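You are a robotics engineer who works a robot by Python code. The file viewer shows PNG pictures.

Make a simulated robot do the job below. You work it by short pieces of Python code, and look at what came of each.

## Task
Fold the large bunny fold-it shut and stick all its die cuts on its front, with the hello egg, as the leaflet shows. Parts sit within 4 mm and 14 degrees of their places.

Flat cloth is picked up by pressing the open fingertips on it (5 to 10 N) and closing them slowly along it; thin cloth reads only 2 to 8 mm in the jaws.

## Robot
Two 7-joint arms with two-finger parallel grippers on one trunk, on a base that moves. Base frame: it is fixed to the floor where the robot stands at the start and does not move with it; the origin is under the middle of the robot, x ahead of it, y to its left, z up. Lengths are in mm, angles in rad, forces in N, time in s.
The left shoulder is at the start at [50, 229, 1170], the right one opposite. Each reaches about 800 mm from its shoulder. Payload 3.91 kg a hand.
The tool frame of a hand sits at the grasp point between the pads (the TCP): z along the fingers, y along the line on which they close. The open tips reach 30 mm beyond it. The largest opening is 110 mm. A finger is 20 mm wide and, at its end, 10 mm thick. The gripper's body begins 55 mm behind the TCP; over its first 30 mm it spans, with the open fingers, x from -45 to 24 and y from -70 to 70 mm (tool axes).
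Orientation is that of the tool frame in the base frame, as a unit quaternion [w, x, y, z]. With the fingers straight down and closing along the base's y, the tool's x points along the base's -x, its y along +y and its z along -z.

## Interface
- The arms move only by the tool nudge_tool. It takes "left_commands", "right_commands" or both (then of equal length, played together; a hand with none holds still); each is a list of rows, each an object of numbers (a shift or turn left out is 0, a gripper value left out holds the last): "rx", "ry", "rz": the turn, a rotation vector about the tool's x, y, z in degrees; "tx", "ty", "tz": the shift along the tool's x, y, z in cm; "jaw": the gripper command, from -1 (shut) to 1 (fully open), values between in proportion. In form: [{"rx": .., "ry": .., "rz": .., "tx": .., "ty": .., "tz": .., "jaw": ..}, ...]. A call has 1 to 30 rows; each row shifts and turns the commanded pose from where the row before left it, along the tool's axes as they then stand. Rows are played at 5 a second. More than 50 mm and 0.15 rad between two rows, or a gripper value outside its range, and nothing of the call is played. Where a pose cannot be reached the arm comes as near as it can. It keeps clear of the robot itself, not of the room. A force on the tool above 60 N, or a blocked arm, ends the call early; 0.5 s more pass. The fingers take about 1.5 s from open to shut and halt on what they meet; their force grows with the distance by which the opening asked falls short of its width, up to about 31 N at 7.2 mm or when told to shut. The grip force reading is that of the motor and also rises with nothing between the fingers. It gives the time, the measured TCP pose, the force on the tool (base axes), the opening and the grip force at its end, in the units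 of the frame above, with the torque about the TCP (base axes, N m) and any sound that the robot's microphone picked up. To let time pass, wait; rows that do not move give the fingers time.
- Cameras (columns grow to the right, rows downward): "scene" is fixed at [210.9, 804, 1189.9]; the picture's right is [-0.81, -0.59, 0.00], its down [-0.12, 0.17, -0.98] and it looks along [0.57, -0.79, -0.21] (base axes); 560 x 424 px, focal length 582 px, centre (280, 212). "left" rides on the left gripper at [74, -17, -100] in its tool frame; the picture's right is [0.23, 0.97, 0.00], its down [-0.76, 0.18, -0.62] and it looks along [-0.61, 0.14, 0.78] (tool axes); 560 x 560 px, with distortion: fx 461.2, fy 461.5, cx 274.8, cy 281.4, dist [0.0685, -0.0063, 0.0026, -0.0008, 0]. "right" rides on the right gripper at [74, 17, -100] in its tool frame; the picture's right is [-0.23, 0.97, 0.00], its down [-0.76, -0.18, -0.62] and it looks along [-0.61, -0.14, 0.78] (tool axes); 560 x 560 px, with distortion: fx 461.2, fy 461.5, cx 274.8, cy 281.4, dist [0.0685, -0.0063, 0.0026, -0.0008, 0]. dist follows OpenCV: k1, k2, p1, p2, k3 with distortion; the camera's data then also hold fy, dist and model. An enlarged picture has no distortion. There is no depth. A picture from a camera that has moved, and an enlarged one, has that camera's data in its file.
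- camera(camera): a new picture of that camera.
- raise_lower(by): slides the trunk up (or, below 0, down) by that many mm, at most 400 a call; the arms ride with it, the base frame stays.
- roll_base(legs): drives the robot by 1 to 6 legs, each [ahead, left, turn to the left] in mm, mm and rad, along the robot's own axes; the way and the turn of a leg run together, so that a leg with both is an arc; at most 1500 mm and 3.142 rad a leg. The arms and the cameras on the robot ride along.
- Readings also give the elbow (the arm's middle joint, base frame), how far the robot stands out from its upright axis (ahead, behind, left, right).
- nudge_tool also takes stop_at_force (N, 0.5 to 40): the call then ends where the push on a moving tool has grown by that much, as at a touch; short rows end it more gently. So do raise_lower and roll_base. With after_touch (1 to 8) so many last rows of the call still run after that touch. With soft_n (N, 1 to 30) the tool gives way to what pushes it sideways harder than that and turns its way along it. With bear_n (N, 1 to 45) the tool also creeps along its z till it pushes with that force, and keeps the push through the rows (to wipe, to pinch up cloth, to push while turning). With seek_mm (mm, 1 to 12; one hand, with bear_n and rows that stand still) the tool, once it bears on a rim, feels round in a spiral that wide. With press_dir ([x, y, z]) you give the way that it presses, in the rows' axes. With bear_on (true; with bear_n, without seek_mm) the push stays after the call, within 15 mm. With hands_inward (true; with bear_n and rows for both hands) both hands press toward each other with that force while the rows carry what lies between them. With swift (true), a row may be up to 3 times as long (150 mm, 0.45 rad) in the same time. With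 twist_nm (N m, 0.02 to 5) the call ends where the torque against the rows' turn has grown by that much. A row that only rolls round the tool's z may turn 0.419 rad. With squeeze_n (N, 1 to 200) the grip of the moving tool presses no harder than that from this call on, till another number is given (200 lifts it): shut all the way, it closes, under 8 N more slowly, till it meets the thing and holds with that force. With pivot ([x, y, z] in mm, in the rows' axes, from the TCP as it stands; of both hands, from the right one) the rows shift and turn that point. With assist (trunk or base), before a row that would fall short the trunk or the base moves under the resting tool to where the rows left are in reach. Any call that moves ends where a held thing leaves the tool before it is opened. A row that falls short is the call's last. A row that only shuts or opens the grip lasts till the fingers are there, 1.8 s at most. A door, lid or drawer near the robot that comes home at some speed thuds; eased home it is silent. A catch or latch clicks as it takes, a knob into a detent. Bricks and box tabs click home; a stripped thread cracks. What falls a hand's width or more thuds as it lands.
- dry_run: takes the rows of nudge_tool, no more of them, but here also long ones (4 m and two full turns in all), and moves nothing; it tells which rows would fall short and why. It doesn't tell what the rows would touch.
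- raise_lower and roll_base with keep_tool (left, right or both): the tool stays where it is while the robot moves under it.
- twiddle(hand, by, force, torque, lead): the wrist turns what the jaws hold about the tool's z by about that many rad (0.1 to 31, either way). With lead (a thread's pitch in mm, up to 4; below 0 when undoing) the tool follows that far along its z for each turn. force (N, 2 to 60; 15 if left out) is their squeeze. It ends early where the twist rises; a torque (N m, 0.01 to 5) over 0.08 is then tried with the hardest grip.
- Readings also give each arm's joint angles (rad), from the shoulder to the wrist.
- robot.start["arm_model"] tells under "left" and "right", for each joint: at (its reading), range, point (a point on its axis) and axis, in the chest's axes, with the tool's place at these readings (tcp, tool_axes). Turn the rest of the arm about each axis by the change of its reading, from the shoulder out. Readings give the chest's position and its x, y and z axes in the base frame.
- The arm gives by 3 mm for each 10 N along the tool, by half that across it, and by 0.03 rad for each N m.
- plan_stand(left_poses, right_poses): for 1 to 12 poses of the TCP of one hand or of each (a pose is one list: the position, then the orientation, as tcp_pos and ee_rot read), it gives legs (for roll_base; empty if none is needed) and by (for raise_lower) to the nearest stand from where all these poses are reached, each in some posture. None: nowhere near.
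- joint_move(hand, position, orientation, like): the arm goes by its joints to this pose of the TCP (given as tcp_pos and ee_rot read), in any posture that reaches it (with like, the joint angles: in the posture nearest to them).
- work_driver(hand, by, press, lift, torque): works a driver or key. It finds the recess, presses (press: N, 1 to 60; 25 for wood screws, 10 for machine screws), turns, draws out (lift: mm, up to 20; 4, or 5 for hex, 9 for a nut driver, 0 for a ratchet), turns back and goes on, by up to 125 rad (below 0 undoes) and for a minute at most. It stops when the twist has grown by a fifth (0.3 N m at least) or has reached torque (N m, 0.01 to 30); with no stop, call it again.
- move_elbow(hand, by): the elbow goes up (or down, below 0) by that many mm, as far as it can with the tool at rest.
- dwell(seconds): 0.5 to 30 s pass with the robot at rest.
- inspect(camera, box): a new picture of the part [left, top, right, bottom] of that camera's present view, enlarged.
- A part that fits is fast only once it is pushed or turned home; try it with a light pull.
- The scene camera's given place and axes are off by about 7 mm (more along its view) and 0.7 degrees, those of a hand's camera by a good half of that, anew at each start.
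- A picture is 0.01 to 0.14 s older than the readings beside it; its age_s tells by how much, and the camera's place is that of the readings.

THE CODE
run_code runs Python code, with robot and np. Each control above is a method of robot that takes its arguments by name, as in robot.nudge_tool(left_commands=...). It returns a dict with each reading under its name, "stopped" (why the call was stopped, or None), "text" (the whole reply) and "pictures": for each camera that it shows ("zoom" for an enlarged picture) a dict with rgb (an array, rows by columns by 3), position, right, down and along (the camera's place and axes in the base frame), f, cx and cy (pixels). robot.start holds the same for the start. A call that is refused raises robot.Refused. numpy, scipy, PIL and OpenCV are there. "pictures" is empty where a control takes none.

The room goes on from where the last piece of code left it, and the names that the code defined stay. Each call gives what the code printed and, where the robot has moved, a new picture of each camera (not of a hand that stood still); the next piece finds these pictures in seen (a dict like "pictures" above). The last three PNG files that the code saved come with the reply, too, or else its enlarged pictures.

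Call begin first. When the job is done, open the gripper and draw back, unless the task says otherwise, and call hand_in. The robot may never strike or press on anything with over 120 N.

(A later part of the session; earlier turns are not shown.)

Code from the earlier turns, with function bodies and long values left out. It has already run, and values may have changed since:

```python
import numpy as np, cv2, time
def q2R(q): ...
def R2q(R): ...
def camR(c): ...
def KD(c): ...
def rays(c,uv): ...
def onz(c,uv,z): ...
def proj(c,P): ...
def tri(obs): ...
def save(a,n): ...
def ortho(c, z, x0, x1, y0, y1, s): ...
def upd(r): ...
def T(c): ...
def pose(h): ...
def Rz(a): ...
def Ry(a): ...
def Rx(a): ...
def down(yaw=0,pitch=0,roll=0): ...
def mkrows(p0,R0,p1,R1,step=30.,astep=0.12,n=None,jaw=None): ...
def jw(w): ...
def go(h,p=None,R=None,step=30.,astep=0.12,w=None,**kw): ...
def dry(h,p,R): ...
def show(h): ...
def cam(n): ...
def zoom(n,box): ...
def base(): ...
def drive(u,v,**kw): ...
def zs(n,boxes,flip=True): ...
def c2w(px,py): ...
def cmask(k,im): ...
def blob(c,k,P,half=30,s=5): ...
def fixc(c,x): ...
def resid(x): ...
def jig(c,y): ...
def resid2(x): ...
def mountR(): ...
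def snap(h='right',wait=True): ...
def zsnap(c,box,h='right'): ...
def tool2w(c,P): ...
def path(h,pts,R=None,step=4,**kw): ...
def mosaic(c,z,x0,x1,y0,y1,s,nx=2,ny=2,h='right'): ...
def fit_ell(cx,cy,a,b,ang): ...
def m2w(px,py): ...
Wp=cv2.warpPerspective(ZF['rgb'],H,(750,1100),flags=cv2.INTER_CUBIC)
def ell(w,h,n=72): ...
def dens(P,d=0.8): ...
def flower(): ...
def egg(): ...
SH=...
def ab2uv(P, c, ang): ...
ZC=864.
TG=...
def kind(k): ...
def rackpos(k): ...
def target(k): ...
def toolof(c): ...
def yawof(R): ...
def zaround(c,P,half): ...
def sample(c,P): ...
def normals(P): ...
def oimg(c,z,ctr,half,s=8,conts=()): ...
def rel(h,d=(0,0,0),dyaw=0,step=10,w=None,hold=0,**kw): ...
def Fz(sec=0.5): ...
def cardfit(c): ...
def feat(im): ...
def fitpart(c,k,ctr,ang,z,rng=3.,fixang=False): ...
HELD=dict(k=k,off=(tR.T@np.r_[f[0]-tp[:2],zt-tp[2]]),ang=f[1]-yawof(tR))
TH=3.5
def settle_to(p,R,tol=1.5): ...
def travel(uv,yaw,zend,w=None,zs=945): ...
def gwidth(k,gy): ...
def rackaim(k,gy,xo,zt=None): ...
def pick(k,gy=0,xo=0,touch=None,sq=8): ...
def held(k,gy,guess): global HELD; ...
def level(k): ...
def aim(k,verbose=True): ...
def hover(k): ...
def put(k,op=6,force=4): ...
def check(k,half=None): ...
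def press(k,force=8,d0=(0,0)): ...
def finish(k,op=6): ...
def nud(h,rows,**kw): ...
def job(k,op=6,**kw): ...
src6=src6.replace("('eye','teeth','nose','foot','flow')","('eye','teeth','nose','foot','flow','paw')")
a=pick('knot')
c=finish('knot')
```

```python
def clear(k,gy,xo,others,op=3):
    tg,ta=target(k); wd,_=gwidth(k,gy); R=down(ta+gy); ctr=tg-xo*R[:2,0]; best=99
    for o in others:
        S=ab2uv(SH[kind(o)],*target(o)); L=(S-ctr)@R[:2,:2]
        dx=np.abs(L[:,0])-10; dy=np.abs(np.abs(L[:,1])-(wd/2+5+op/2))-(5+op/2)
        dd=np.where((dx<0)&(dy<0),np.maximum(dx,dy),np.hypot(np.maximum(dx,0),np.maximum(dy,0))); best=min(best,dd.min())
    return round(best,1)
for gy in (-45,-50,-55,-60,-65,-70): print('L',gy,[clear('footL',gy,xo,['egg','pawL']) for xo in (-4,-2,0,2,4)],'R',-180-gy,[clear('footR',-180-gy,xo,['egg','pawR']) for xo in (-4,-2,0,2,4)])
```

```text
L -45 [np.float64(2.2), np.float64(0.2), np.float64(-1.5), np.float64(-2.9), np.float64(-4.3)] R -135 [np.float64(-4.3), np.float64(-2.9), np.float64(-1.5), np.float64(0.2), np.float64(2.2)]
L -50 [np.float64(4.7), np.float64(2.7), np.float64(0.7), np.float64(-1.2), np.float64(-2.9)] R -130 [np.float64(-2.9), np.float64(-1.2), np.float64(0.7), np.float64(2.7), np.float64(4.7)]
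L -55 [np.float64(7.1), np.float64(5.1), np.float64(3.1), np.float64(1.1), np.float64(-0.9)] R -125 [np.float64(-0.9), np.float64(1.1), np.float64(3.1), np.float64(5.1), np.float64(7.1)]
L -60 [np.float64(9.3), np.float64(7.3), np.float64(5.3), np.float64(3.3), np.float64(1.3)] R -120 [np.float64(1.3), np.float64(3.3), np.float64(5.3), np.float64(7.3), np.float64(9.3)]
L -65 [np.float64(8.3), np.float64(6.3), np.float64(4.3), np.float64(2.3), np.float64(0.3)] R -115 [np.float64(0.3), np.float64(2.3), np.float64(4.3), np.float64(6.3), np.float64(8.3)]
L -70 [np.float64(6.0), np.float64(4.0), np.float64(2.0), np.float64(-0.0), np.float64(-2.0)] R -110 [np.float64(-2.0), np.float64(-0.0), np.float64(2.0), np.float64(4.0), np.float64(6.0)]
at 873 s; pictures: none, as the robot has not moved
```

```python
a=pick('footL',gy=-61,xo=-1.5,touch=-36); save(a,'a.png'); show('right')
if abs(HELD['w']-33)<3: b=hover('footL'); save(b,'b.png')
```

```text
[479.0, 295.0, 548.0, 584.0]
(touch)
touch z 906.1
rack footL seen [ 1.5  -0.75] 0.175 move [ 1.02 -1.38] z 915.5 912.6
rack footL seen [0.6 1.5] 0.103 move [0.12 1.63] z 910.7 912.2
grip z 906.9
width 32.3 of 33.1 F [-0.58 -0.06  0.4 ]
held {'k': 'footL', 'off': array([-2.27,  0.16, 28.02]), 'ang': np.float64(60.99563328160816), 'w': 32.3} 0.12
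right p [ 699.26 -454.46  925.8 ] yaw,pitch,roll [-61.99   0.29  -0.14] F [ 0.07  0.63 -0.3 ] w 32.3 g 7.0 elb [ 422.18 -559.24 1168.6 ] q [ 1.59  1.34 -1.76  1.77 -1.61  1.4  -1.63]
aim footL err [-2.49 -2.03] 0.1 z 908.15 fit [ 1.74  1.35  0.46 -0.04] 104 0.04
aim footL err [-0.02 -0.1 ] 0.1 z 901.65 fit [ 0.84  2.05 -0.07 -0.05] 91 0.07
at 906 s; pictures: scene, right, a.png, b.png
```

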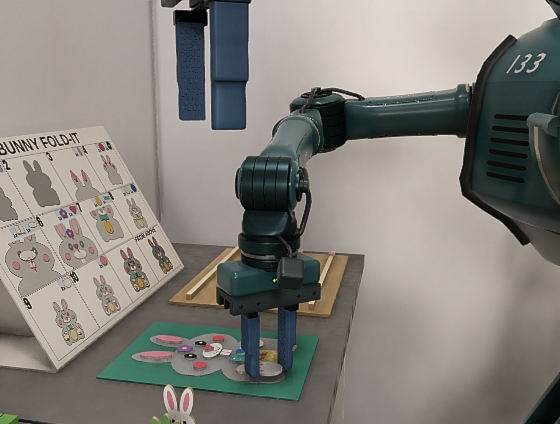

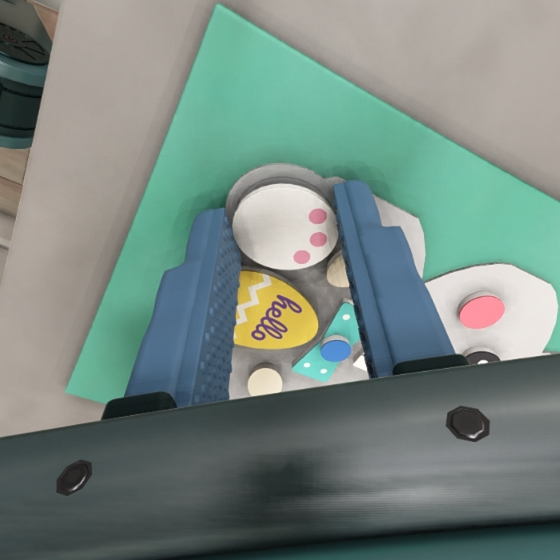

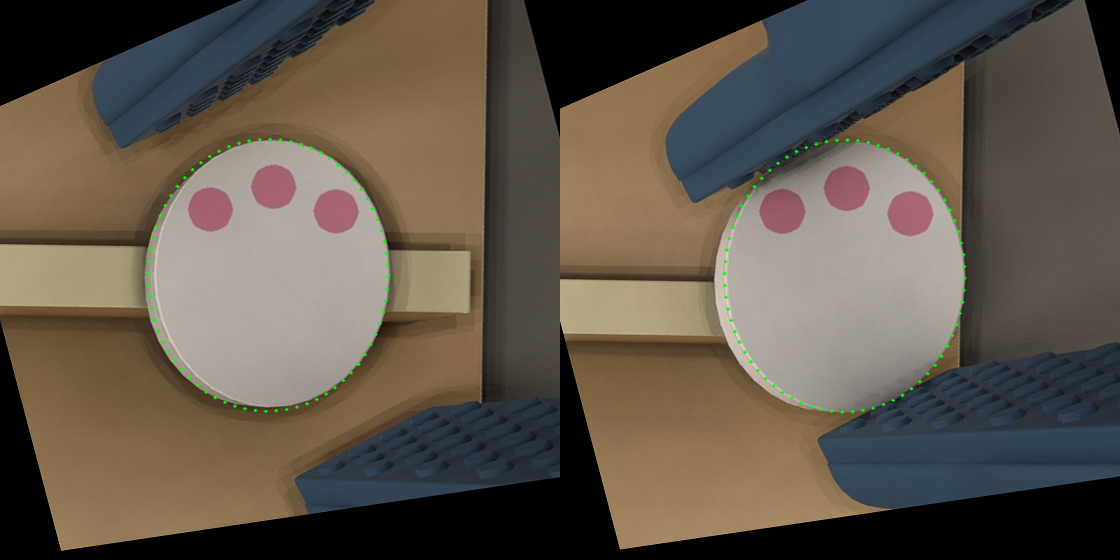

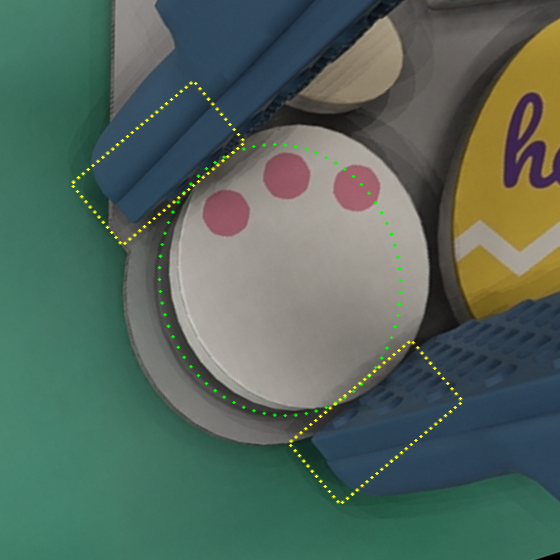

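```python
c=finish('footL'); save(c,'c.png')
a=pick('footR',gy=-119,xo=1.5,touch=-36); save(a,'a.png'); show('right')
if abs(HELD['w']-33)<3: b=hover('footR'); save(b,'b.png')
```

```text
aim footL err [-0.1  -0.12] 0.1 z 901.77 fit [ 0.84  2.12 -0.05 -0.07] 94 0.06
aim footL err [-1.1  -0.06] -0.0 z 896.96 fit [ 2.07  2.45  0.07 -0.01] 76 0.05
aim footL err [-0.58  0.39] 0.0 z 896.35 fit [ 0.76  1.94  0.22 -0.02] 74 0.04
(touch)
aim footL err [ 0.15 -0.02] 0.0 z 896.13 fit [ 0.64  1.05 -0.07  0.02] 74 0.05
F [-0.16 -0.56  4.44] [-0.21 -0.17  2.39]
opened 38.1 [ 1.08 -0.28  0.6 ]
check footL off [0.1 0. ] ang 0.5 score 0.187 rim 108 0.07
(touch)
pressed footL [0.04, -1.38, 7.78] tip z 868.1 at [0.14 0.26]
check footL off [0.25 0.  ] ang 0.0 score 0.192 rim 117 0.06
[560.0, 295.0, 549.0, 557.0]
(touch)
touch z 906.1
rack footR seen [ 0.9  -0.65] 0.194 move [-2.15  0.98] z 914.8 914.0
rack footR seen [1.35 0.25] 0.178 move [1.16 0.35] z 912.6 913.2
grip z 906.8
width 32.2 of 33.1 F [0.67 0.02 0.2 ]
held {'k': 'footR', 'off': array([ 1.03, -0.02, 28.01]), 'ang': np.float64(119.00534964997973), 'w': 32.2} 0.131
right p [ 762.64 -459.95  925.9 ] yaw,pitch,roll [-119.68   -0.18    0.32] F [ 1.02  0.3  -0.1 ] w 32.2 g 5.9 elb [ 472.5  -535.63 1161.3 ] q [ 1.49  1.15 -1.64  1.48 -1.59  1.42 -0.73]
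aim footR err [-2.91 -1.71] -0.2 z 909.76 fit [1.47 2.36 0.18 0.06] 83 0.03
aim footR err [ 0.31 -0.02] -0.2 z 900.58 fit [ 1.92  1.17  0.39 -0.03] 88 0.09
at 963 s; pictures: scene, right, c.png, a.png, b.png
```

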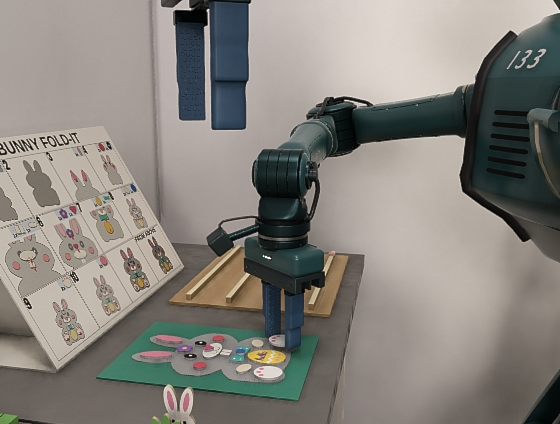

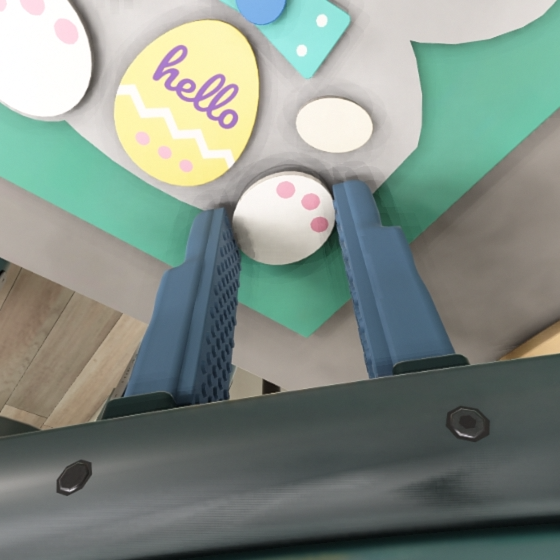

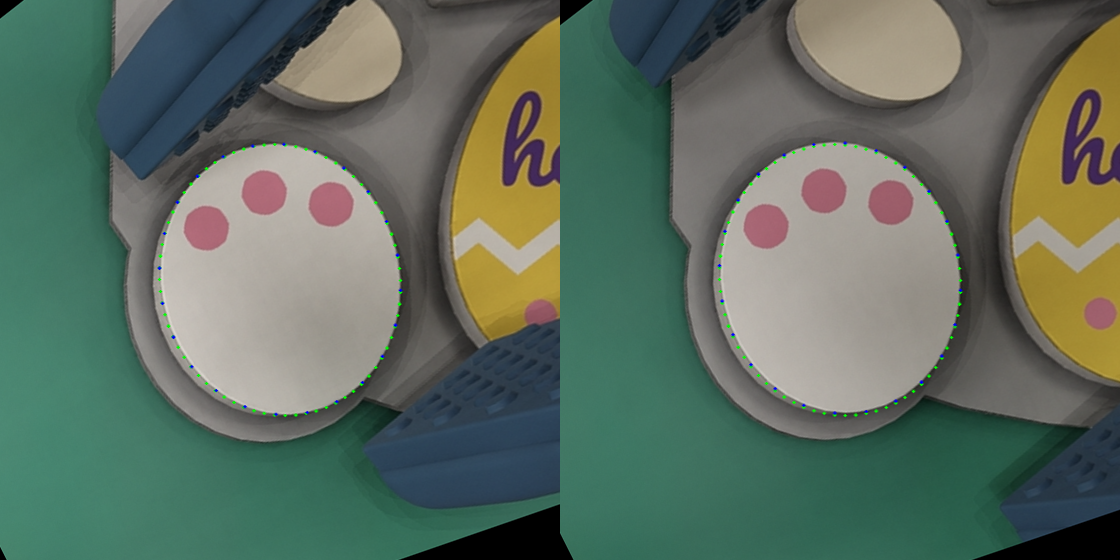

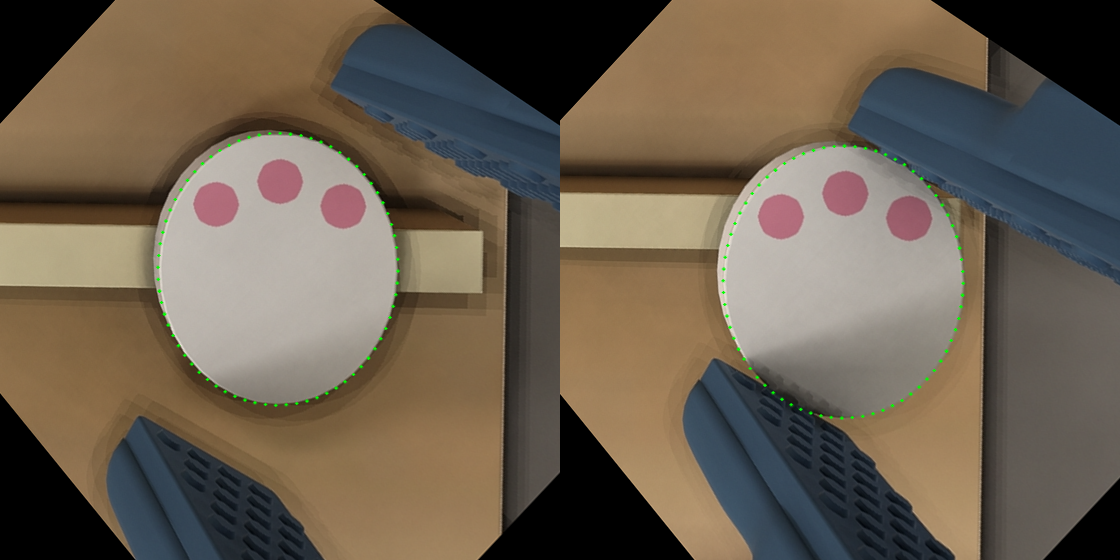

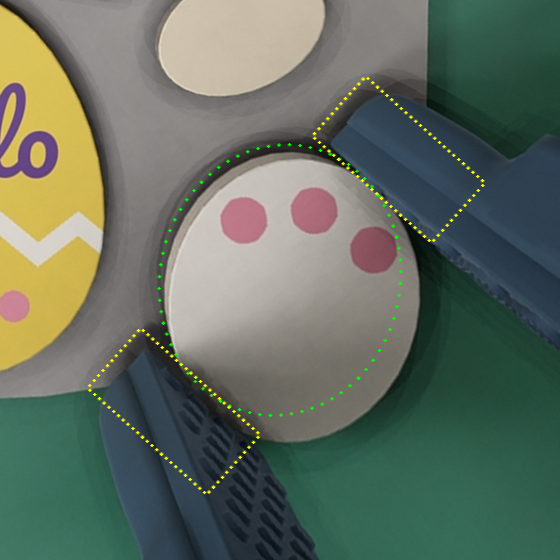

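```python
c=finish('footR'); save(c,'c.png')
TG['padL']=(-39.1,-86.3,6); TG['padR']=(39.1,-86.3,-6)
a=pick('padL'); save(a,'a.png'); show('right')
if abs(HELD['w']-14)<3: b=hover('padL'); save(b,'b.png')
```

```text
aim footR err [ 0.31 -0.03] -0.2 z 900.61 fit [ 1.9   1.19  0.44 -0.02] 88 0.08
aim footR err [ 0.12 -0.2 ] -0.1 z 897.47 fit [ 1.54  2.27 -0.55  0.06] 106 0.14
(touch)
aim footR err [-0.01 -0.24] -0.1 z 895.28 fit [ 1.78  1.9  -0.12 -0.  ] 103 0.04
F [-0.23 -0.53  2.49] [-0.13 -0.02  0.04]
opened 38.1 [-1.26  0.37 -0.4 ]
check footR off [0.5  0.75] ang 1.0 score 0.216 rim 125 0.05
(touch)
pressed footR [-0.4, -1.31, 7.38] tip z 868.2 at [0.46 0.84]
check footR off [0.5  0.75] ang 0.0 score 0.225 rim 135 0.02
[421.0, 295.0, 548.0, 597.0]
rack padL seen [1.25 0.4 ] 0.233 move [ 1.23 -1.2 ] z 918.3 918.1
rack padL seen [ 0.45 -0.75] 0.233 move [1.53 0.33] z 913.5 911.7
(touch)
touch z 905.7
width 13.3 of 14.0 F [-0.11  0.71 -0.7 ]
held {'k': 'padL', 'off': array([ 0.65,  0.24, 28.  ]), 'ang': np.float64(-0.027671195146803496), 'w': 13.3} 0.117
right p [ 634.29 -455.72  926.7 ] yaw,pitch,roll [-0.89 -0.14 -0.09] F [-0.29 -0.63  0.7 ] w 13.3 g 5.1 elb [ 361.22 -565.89 1168.4 ] q [ 1.46  1.53 -1.64  1.99 -1.65  1.41 -2.66]
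aim padL err [-2.19 -0.79] -0.2 z 911.75 fit [1.37 1.1  0.62 0.08] 159 0.06
aim padL err [0.25 0.33] -0.2 z 904.74 fit [ 1.16  0.98 -0.29  0.1 ] 144 0.06
at 1014 s; pictures: scene, right, c.png, a.png, b.png
```

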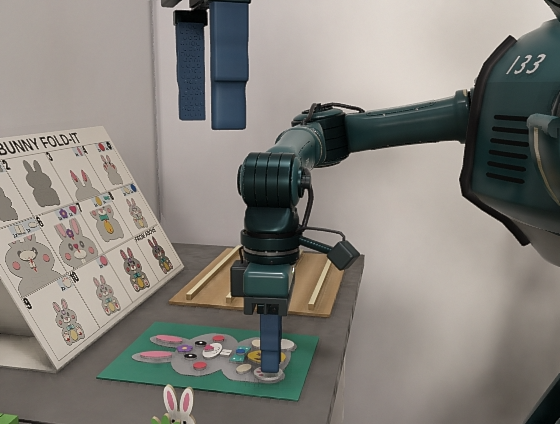

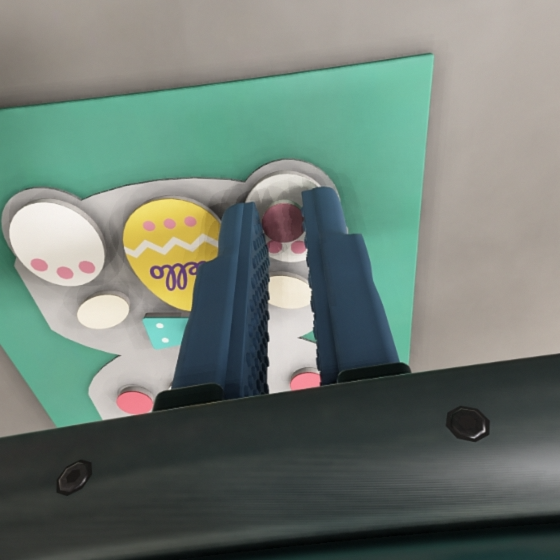

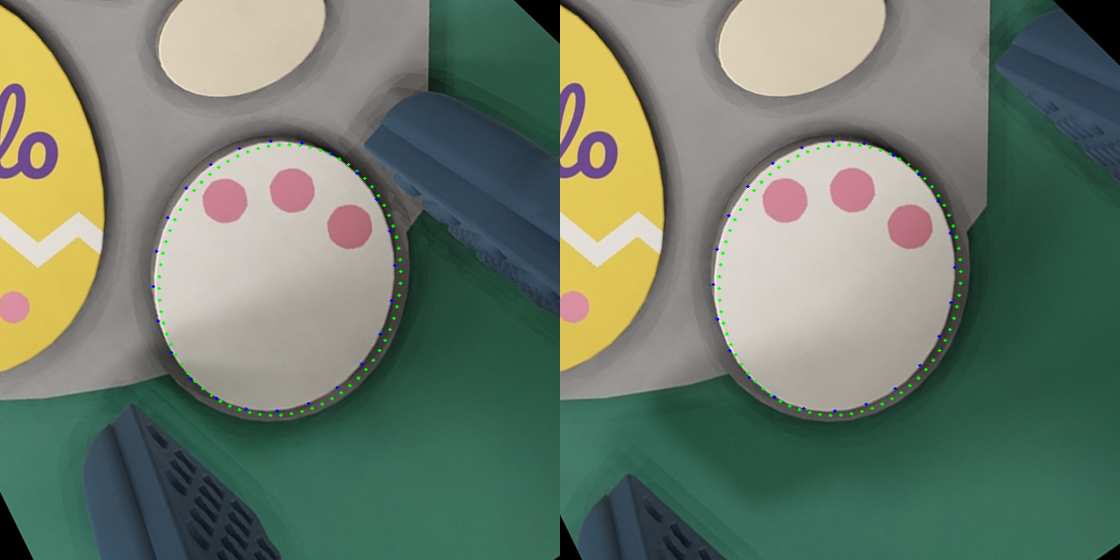

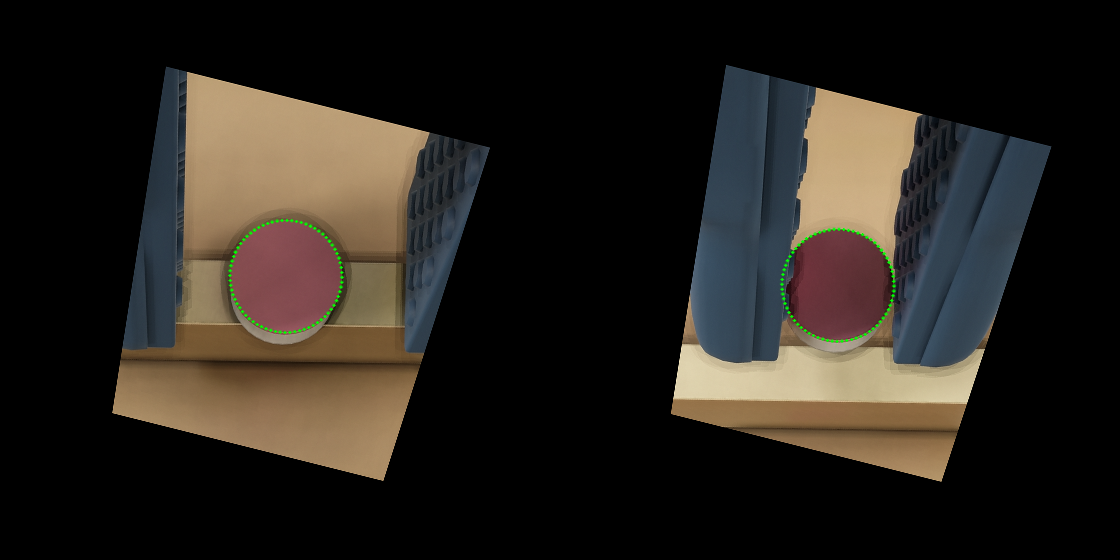

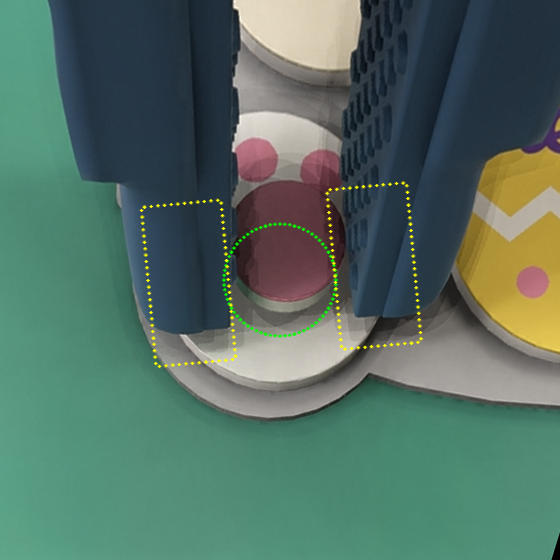

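```python
c=finish('padL'); save(c,'c.png')
TG['padR']=(38.8,-86.1,-6)
job('padR')
```

```text
aim padL err [0.26 0.29] -0.2 z 904.81 fit [ 1.09  0.89 -0.33  0.11] 145 0.06
aim padL err [ 0.64 -0.61] -0.2 z 901.21 fit [ 2.47  0.18 -0.1   0.02] 133 0.07
aim padL err [0.42 0.38] -0.2 z 901.25 fit [ 0.19  1.56 -1.07  0.07] 137 0.07
aim padL err [-1.15  0.2 ] -0.2 z 901.19 fit [ 0.32  2.12 -0.25  0.12] 132 0.06
(touch)
aim padL err [ 0.12 -0.74] -0.2 z 899.66 fit [ 0.19  0.98 -0.44  0.06] 128 0.05
F [ 0.32 -0.87  3.81] [-0.15  0.03  0.35]
opened 19.1 [ 0.37 -0.39  0.4 ]
check padL off [0.   0.65] ang 0.0 score 0.235 rim 173 0.06
(touch)
pressed padL [0.09, -1.27, 7.66] tip z 871.8 at [0.54 0.52]
check padL off [0.1 0.6] ang 0.0 score 0.234 rim 201 0.05
[468.0, 295.0, 547.0, 564.0]
rack padR seen [0.25 0.6 ] 0.229 move [-0.95 -0.72] z 916.7 917.4
rack padR seen [0.1  1.15] 0.229 move [ 0.92 -0.64] z 912.8 912.3
(touch)
touch z 906.8
width 12.9 of 14.0 F [0.57 0.51 0.  ]
held {'k': 'padR', 'off': array([ 0.35,  0.14, 28.  ]), 'ang': np.float64(-0.047215906515021944), 'w': 12.9} 0.117
aim padR err [-1.79 -0.18] -0.5 z 912.46 fit [ 0.36  0.19 -0.72  0.06] 119 0.06
aim padR err [-1.1   0.66] -0.6 z 903.21 fit [1.14 1.21 0.29 0.05] 95 0.07
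aim padR err [-1.11  0.63] -0.6 z 903.29 fit [1.13 1.24 0.26 0.05] 97 0.06
aim padR err [0.01 0.3 ] -0.6 z 902.05 fit [ 0.63  0.44 -0.61  0.03] 93 0.05
(touch)
aim padR err [-0.06  0.11] -0.6 z 899.83 fit [ 0.42  2.71 -0.1   0.05] 89 0.06
F [-0.16 -2.78  4.54] [0.25 0.21 0.75]
opened 19.3 [0.35 0.28 0.  ]
check padR off [0.25 0.  ] ang 0.0 score 0.233 rim 132 0.07
(touch)
pressed padR [0.01, -1.38, 7.76] tip z 871.5 at [0.16 0.06]
check padR off [0.25 0.1 ] ang 0.0 score 0.232 rim 171 0.06
at 1086 s; pictures: scene, right, c.png, a.png, b.png
```

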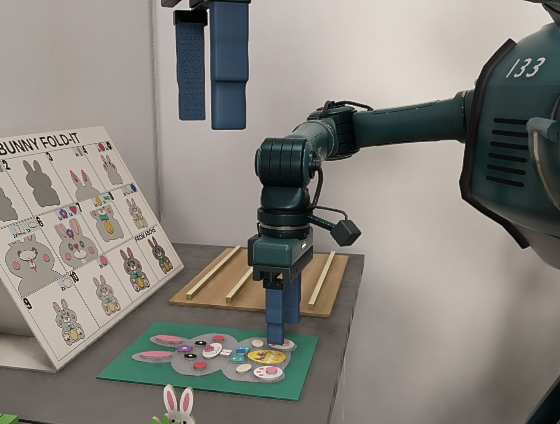

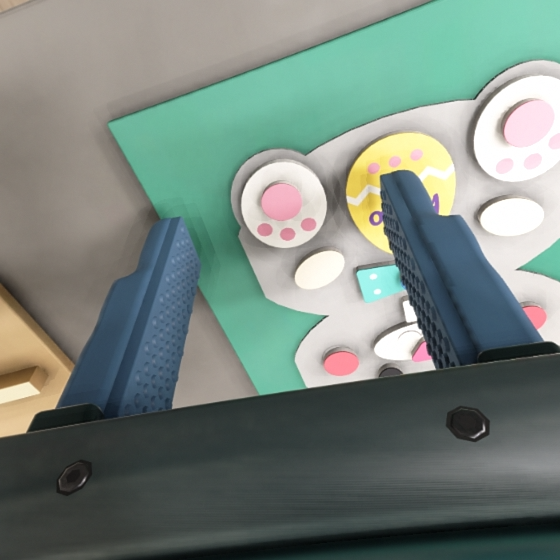

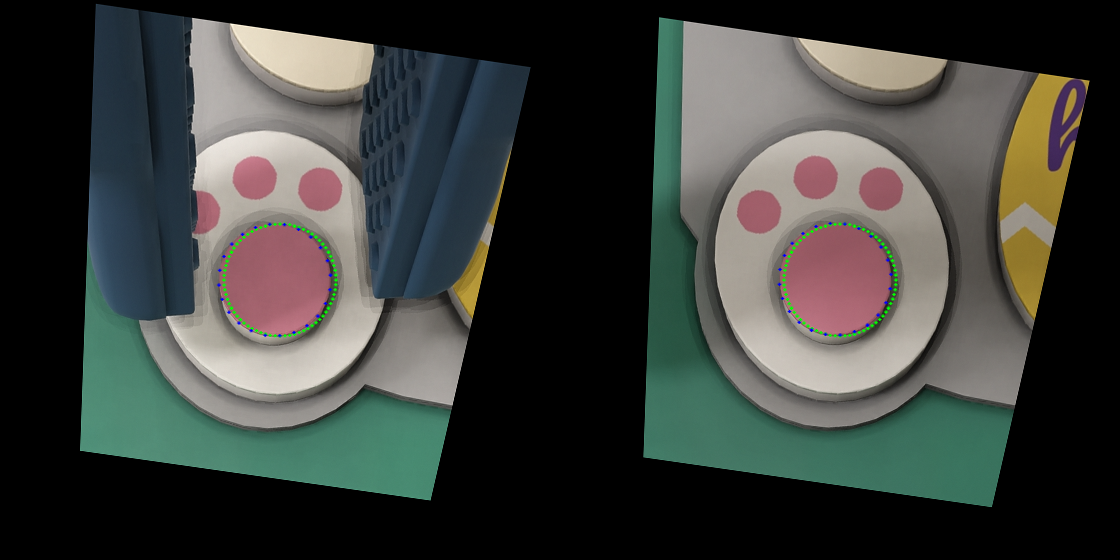

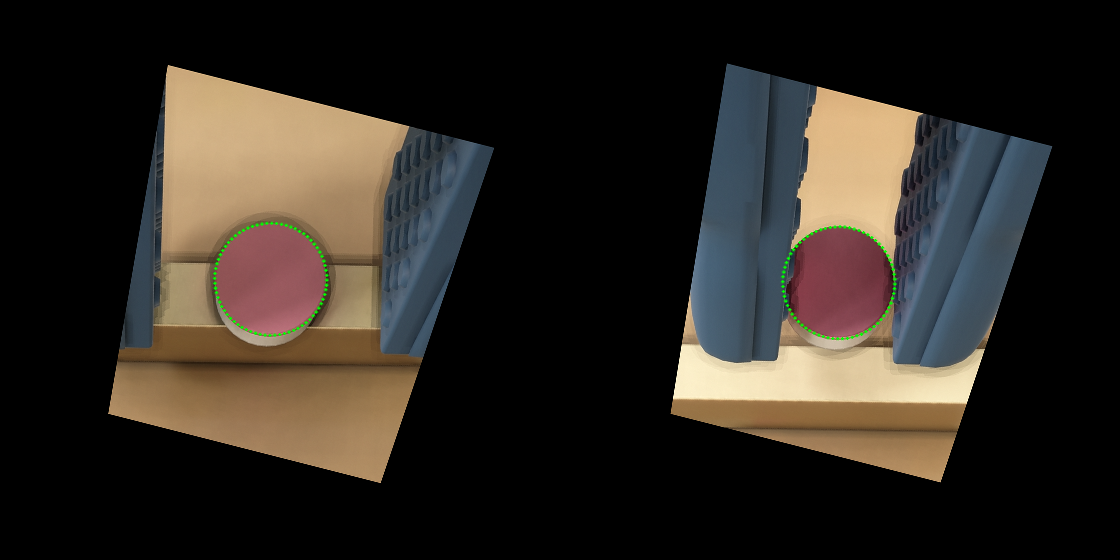

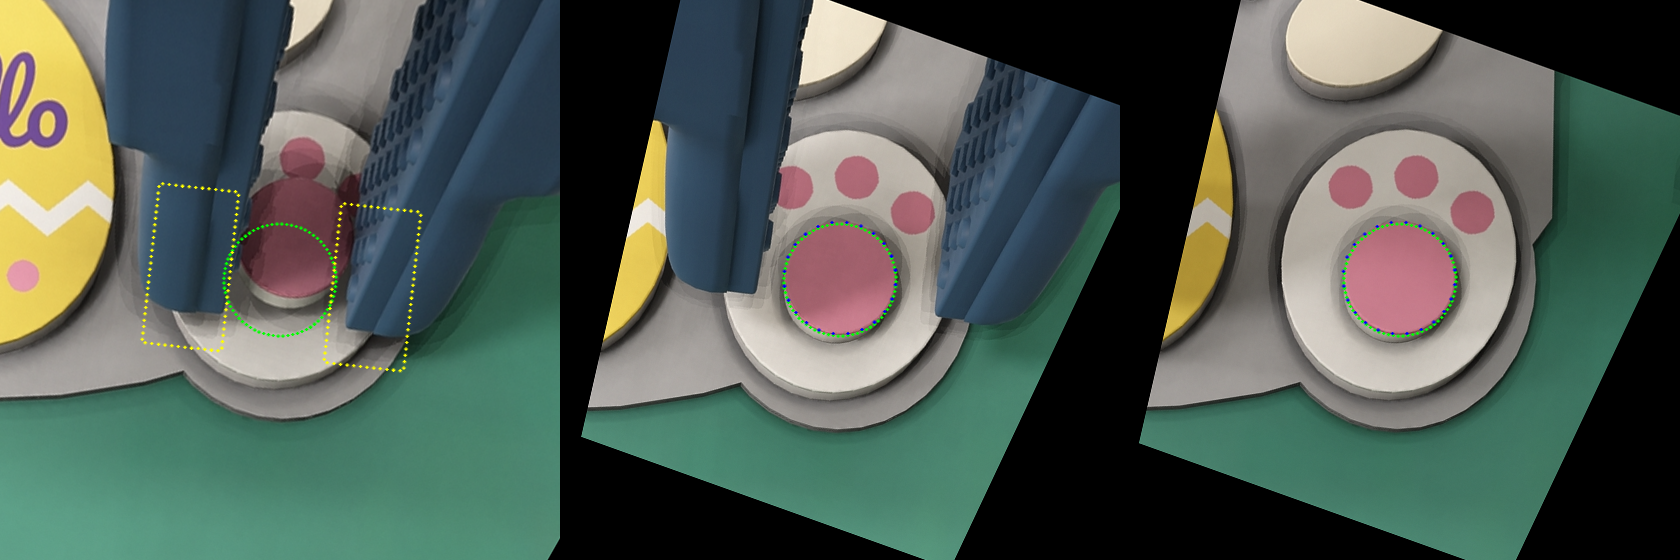

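```python
TG['padL']=(-39.1,-86.3,0); TG['padR']=(39.1,-86.3,0)
def overview():
    c=snap(); x,app,n,e=cardfit(c); print(x,n,e); res={}
    for k in TG:
        tg,ta=target(k); zt=ZC+TH*(1+level(k)); z=app(x,zaround(c,[*tg,zt],np.abs(SH[kind(k)]).max()+8)); f=fitpart(z,k,tg,ta,zt,rng=4); res[k]=f
        print(k,f[0]-tg,round(float(np.linalg.norm(f[0]-tg)),1),'ang',round(f[1]-ta,1),f[2])
    M=mosaic(c,ZC+TH,630,850,-90,60,5,3,2); return M,res
rel('right',[0,0,40],w=110)
go('right',[730,-42,1040],down(0,-22)); show('right')
M,RES=overview(); save(np.hstack([M,Wp]),'a.png')
save(zoom('scene',[120,315,310,395])['rgb'],'b.png')
```

```text
right p [ 732.34  -39.51 1038.6 ] yaw,pitch,roll [ -0.19 -22.33  -0.07] F [0.13 0.27 0.  ] w 109.6 g 0.0 elb [ 642.45 -291.82 1187.1 ] q [ 1.63  0.16 -1.5   1.22 -1.19  1.85 -2.02]
[ 1.31  1.14 -1.   -0.13] 485 0.09400923399103278
earL [-1.85 -0.15] 1.9 ang 0.0 0.224
earR [0.25 0.5 ] 0.6 ang 0.0 0.228
eyeL [-0.15  0.4 ] 0.4 ang 0.0 0.161
eyeR [-0.15  0.  ] 0.1 ang -5.0 0.15
chkL [ 0.35 -0.1 ] 0.4 ang 0.0 0.219
chkR [1.85 1.1 ] 2.2 ang 0.0 0.225
muz [ 0.25 -2.15] 2.2 ang 0.0 0.184
teeth [0.1  0.35] 0.4 ang -1.0 0.209
nose [-0.1 -1.1] 1.1 ang 0.0 0.21
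flow [-0.5   0.25] 0.6 ang -0.5 0.233
bow [-1.15 -0.25] 1.2 ang 0.5 0.172
egg [0.4  0.35] 0.5 ang -1.5 0.146
knot [-1.1   0.15] 1.1 ang 0.0 0.157
pawL [-0.15  0.75] 0.8 ang 0.0 0.202
pawR [0.25 0.5 ] 0.6 ang 0.0 0.216
footL [0.35 0.1 ] 0.4 ang -1.0 0.197
footR [0.75 1.  ] 1.2 ang 1.0 0.212
padL [0.6 0.5] 0.8 ang 0.0 0.226
padR [1.  0.5] 1.1 ang 0.0 0.228
at 1088 s; pictures: scene, right, a.png, b.png
```

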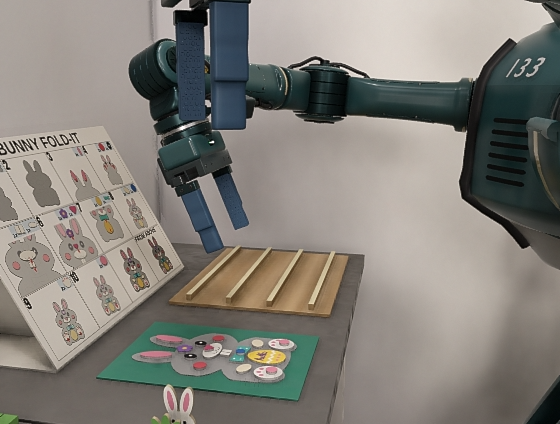

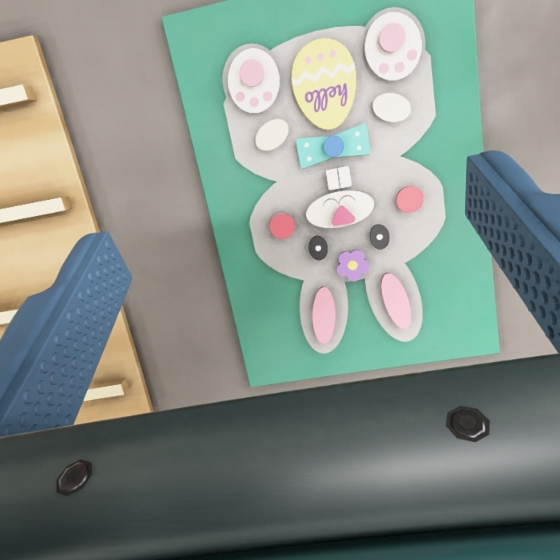

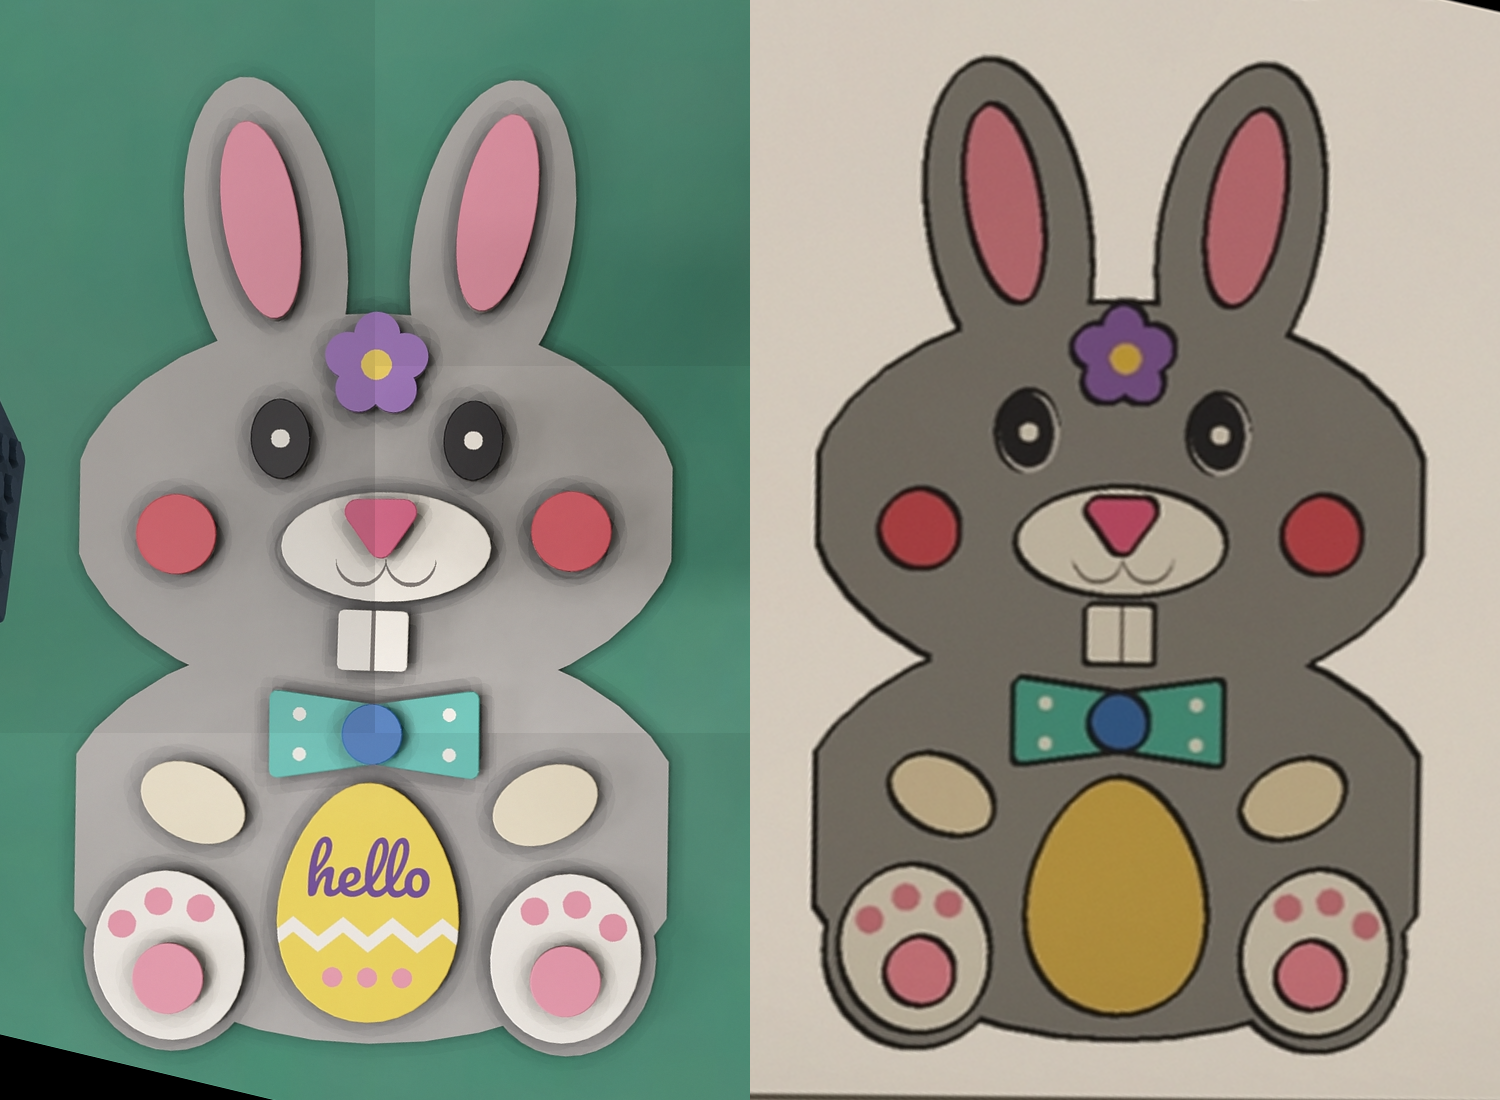

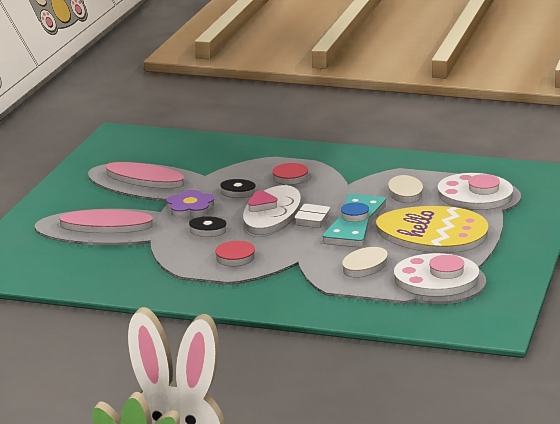

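```python
def shove(k,yaw,sgn,dist,f,stop=2.0,lat=0,lift=1.5):
    # push part k along sgn * tool x with the shut tips; returns whether it resisted
    R=down(yaw); dr=sgn*R[:2,0]; S=ab2uv(SH[kind(k)],f[0],f[1]); cen=f[0]+lat*R[:2,1]
    near=np.abs((S-cen)@R[:2,1])<5; ext=(-(S[near]-cen)@dr).max(); zc=894.4+(TH-0.2)*level(k)+lift
    st=cen-dr*(ext+10+2.5)
    travel(st,yaw,910,w=0.5,zs=925)
    def where():
        c=snap(); x,app,n,e=cardfit(c); tp,_=toolof(app(x)); return tp
    tp=where(); rel('right',[*(st-tp[:2]),zc+4-tp[2]],step=2); tp=where()
    r=rel('right',[*(st-tp[:2]),zc-tp[2]],step=0.7,stop_at_force=2.5); tp=where(); gap=(cen-tp[:2])@dr-ext-10
    print(k,'start z',round(tp[2]-zc,1),'gap',round(gap,1),'side',round((tp[:2]-cen)@R[:2,1],1),Fz())
    if r['stopped']: rel('right',[0,0,12],step=3); return None
    r=rel('right',[*(dr*(gap+dist)),0],step=0.25,stop_at_force=stop); F=Fz(); tp=where()
    print('   stopped' if r['stopped'] else '   ran on','gap now',round((cen-tp[:2])@dr-ext-10,2),'F',F)
    rel('right',[*(-dr*1.5),0.5],step=1); rel('right',[0,0,14],step=4); rel('right',[*(dr*(ext+10)),0],step=6,w=70,hold=3)
    return bool(r['stopped'])
go('right',[740,-35,960],down(-45),step=20)
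shove('nose',-90.9,1,1.8,RES['nose'],lat=2.5)
a,f1=check('nose'); b,f2=check('muz'); save(np.hstack([a,b]),'a.png')
```

```text
nose start z 1.7 gap 1.8 side -0.5 [-0.44  0.16  0.06]
   ran on gap now -0.79 F [-0.05 -0.3   0.11]
check nose off [0.15 0.1 ] ang 1.5 score 0.21 rim 309 0.05
check muz off [ 0.4 -1.1] ang 1.5 score 0.214 rim 309 0.06
at 1108 s; pictures: scene, right, a.png
```

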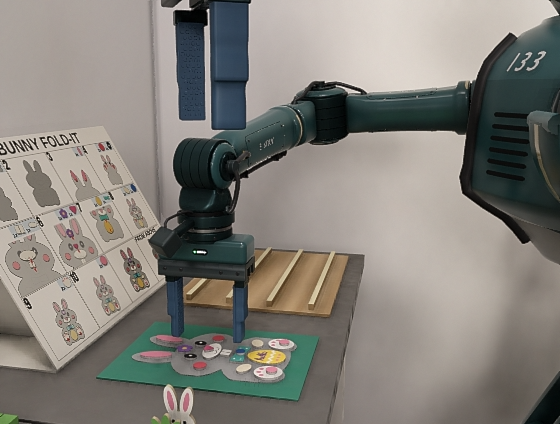

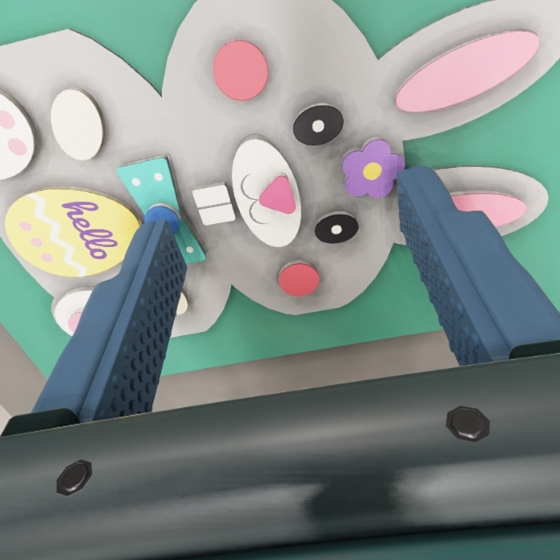

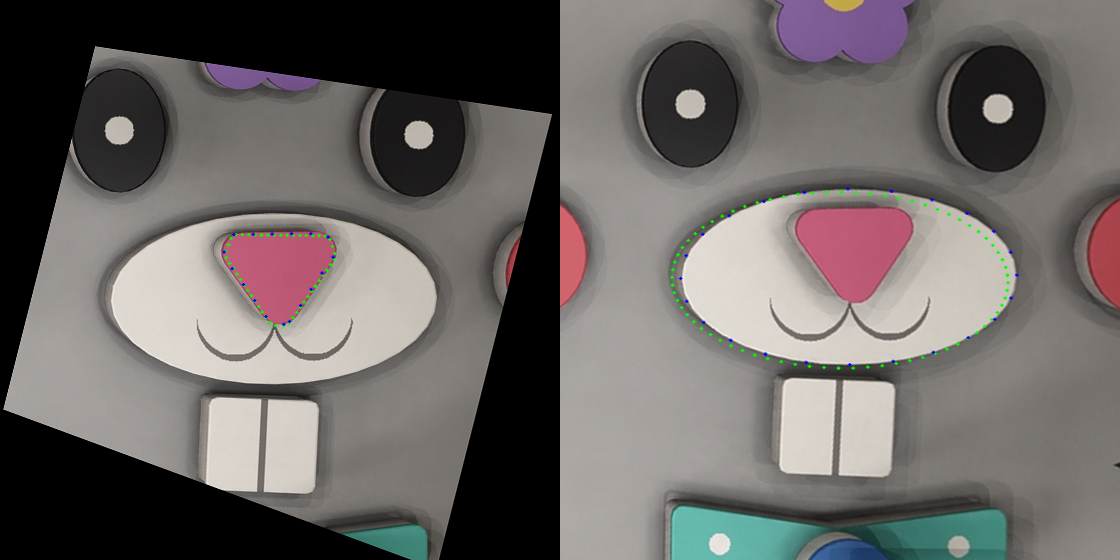

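```python
shove('nose',-90.9,1,1.2,f1,lat=1.0)
a,f1=check('nose'); b,f2=check('muz')
def press2(k,force,d0=(0,0),n=15):
    tg,ta=target(k); zt=ZC+TH*(1+level(k))
    nud('right',[dict(jaw=jw(0.5))]+[{}]*1)
    c=snap(); x,app,n_,e=cardfit(c); tp,tR=toolof(app(x))
    rel('right',[*(tg+np.array(d0)-tp[:2]),zt+30+3-tp[2]],step=3)
    r=rel('right',[0,0,-6],step=0.5,stop_at_force=2.5); ok=bool(r['stopped'])
    if ok:
        r=nud('right',[{}]*n,bear_n=force); c=snap(wait=False); x,app,n_,e=cardfit(c); tp,tR=toolof(app(x))
        print('pressed',k,r['right_mean force'],r['right_force'],'tip z',round(tp[2]-30,1),'at',tp[:2]-tg,[l for l in r['text'].split('\n') if 'sound' in l or 'hear' in l])
    rel('right',[0,0,force*0.3+3],step=1.5); rel('right',[0,0,12],step=6,w=70,hold=2)
press2('nose',14,d0=f1[0]-target('nose')[0]+[-1,0])
c_,f1=check('nose'); d_,f2=check('muz')
shove('nose',-90.9,-1,1.5,f1,lat=1.0)
c_,f1=check('nose'); e_,f2=check('muz'); save(np.hstack([b,d_,e_]),'a.png')
```

```text
nose start z -0.1 gap 2.5 side -0.1 [-0.13  0.16  0.01]
   ran on gap now 0.25 F [-0.04 -0.   -0.32]
check nose off [0.   0.15] ang 2.0 score 0.215 rim 311 0.05
check muz off [ 0.35 -1.  ] ang 1.5 score 0.214 rim 312 0.05
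(touch)
pressed nose [-0.38, -2.08, 13.42] [0.4, -2.2, 14.0] tip z 871.5 at [-0.19  0.62] []
check nose off [0. 0.] ang 2.5 score 0.204 rim 319 0.06
check muz off [ 0.35 -1.15] ang 1.5 score 0.213 rim 318 0.06
nose start z 0.6 gap 2.6 side 0.1 [ 0.07 -0.33  0.18]
   ran on gap now -1.94 F [0.34 0.22 0.26]
check nose off [ 0.25 -1.75] ang -1.0 score 0.215 rim 335 0.03
check muz off [ 0.6  -2.85] ang -1.5 score 0.21 rim 334 0.04
at 1159 s; pictures: scene, right, a.png
```

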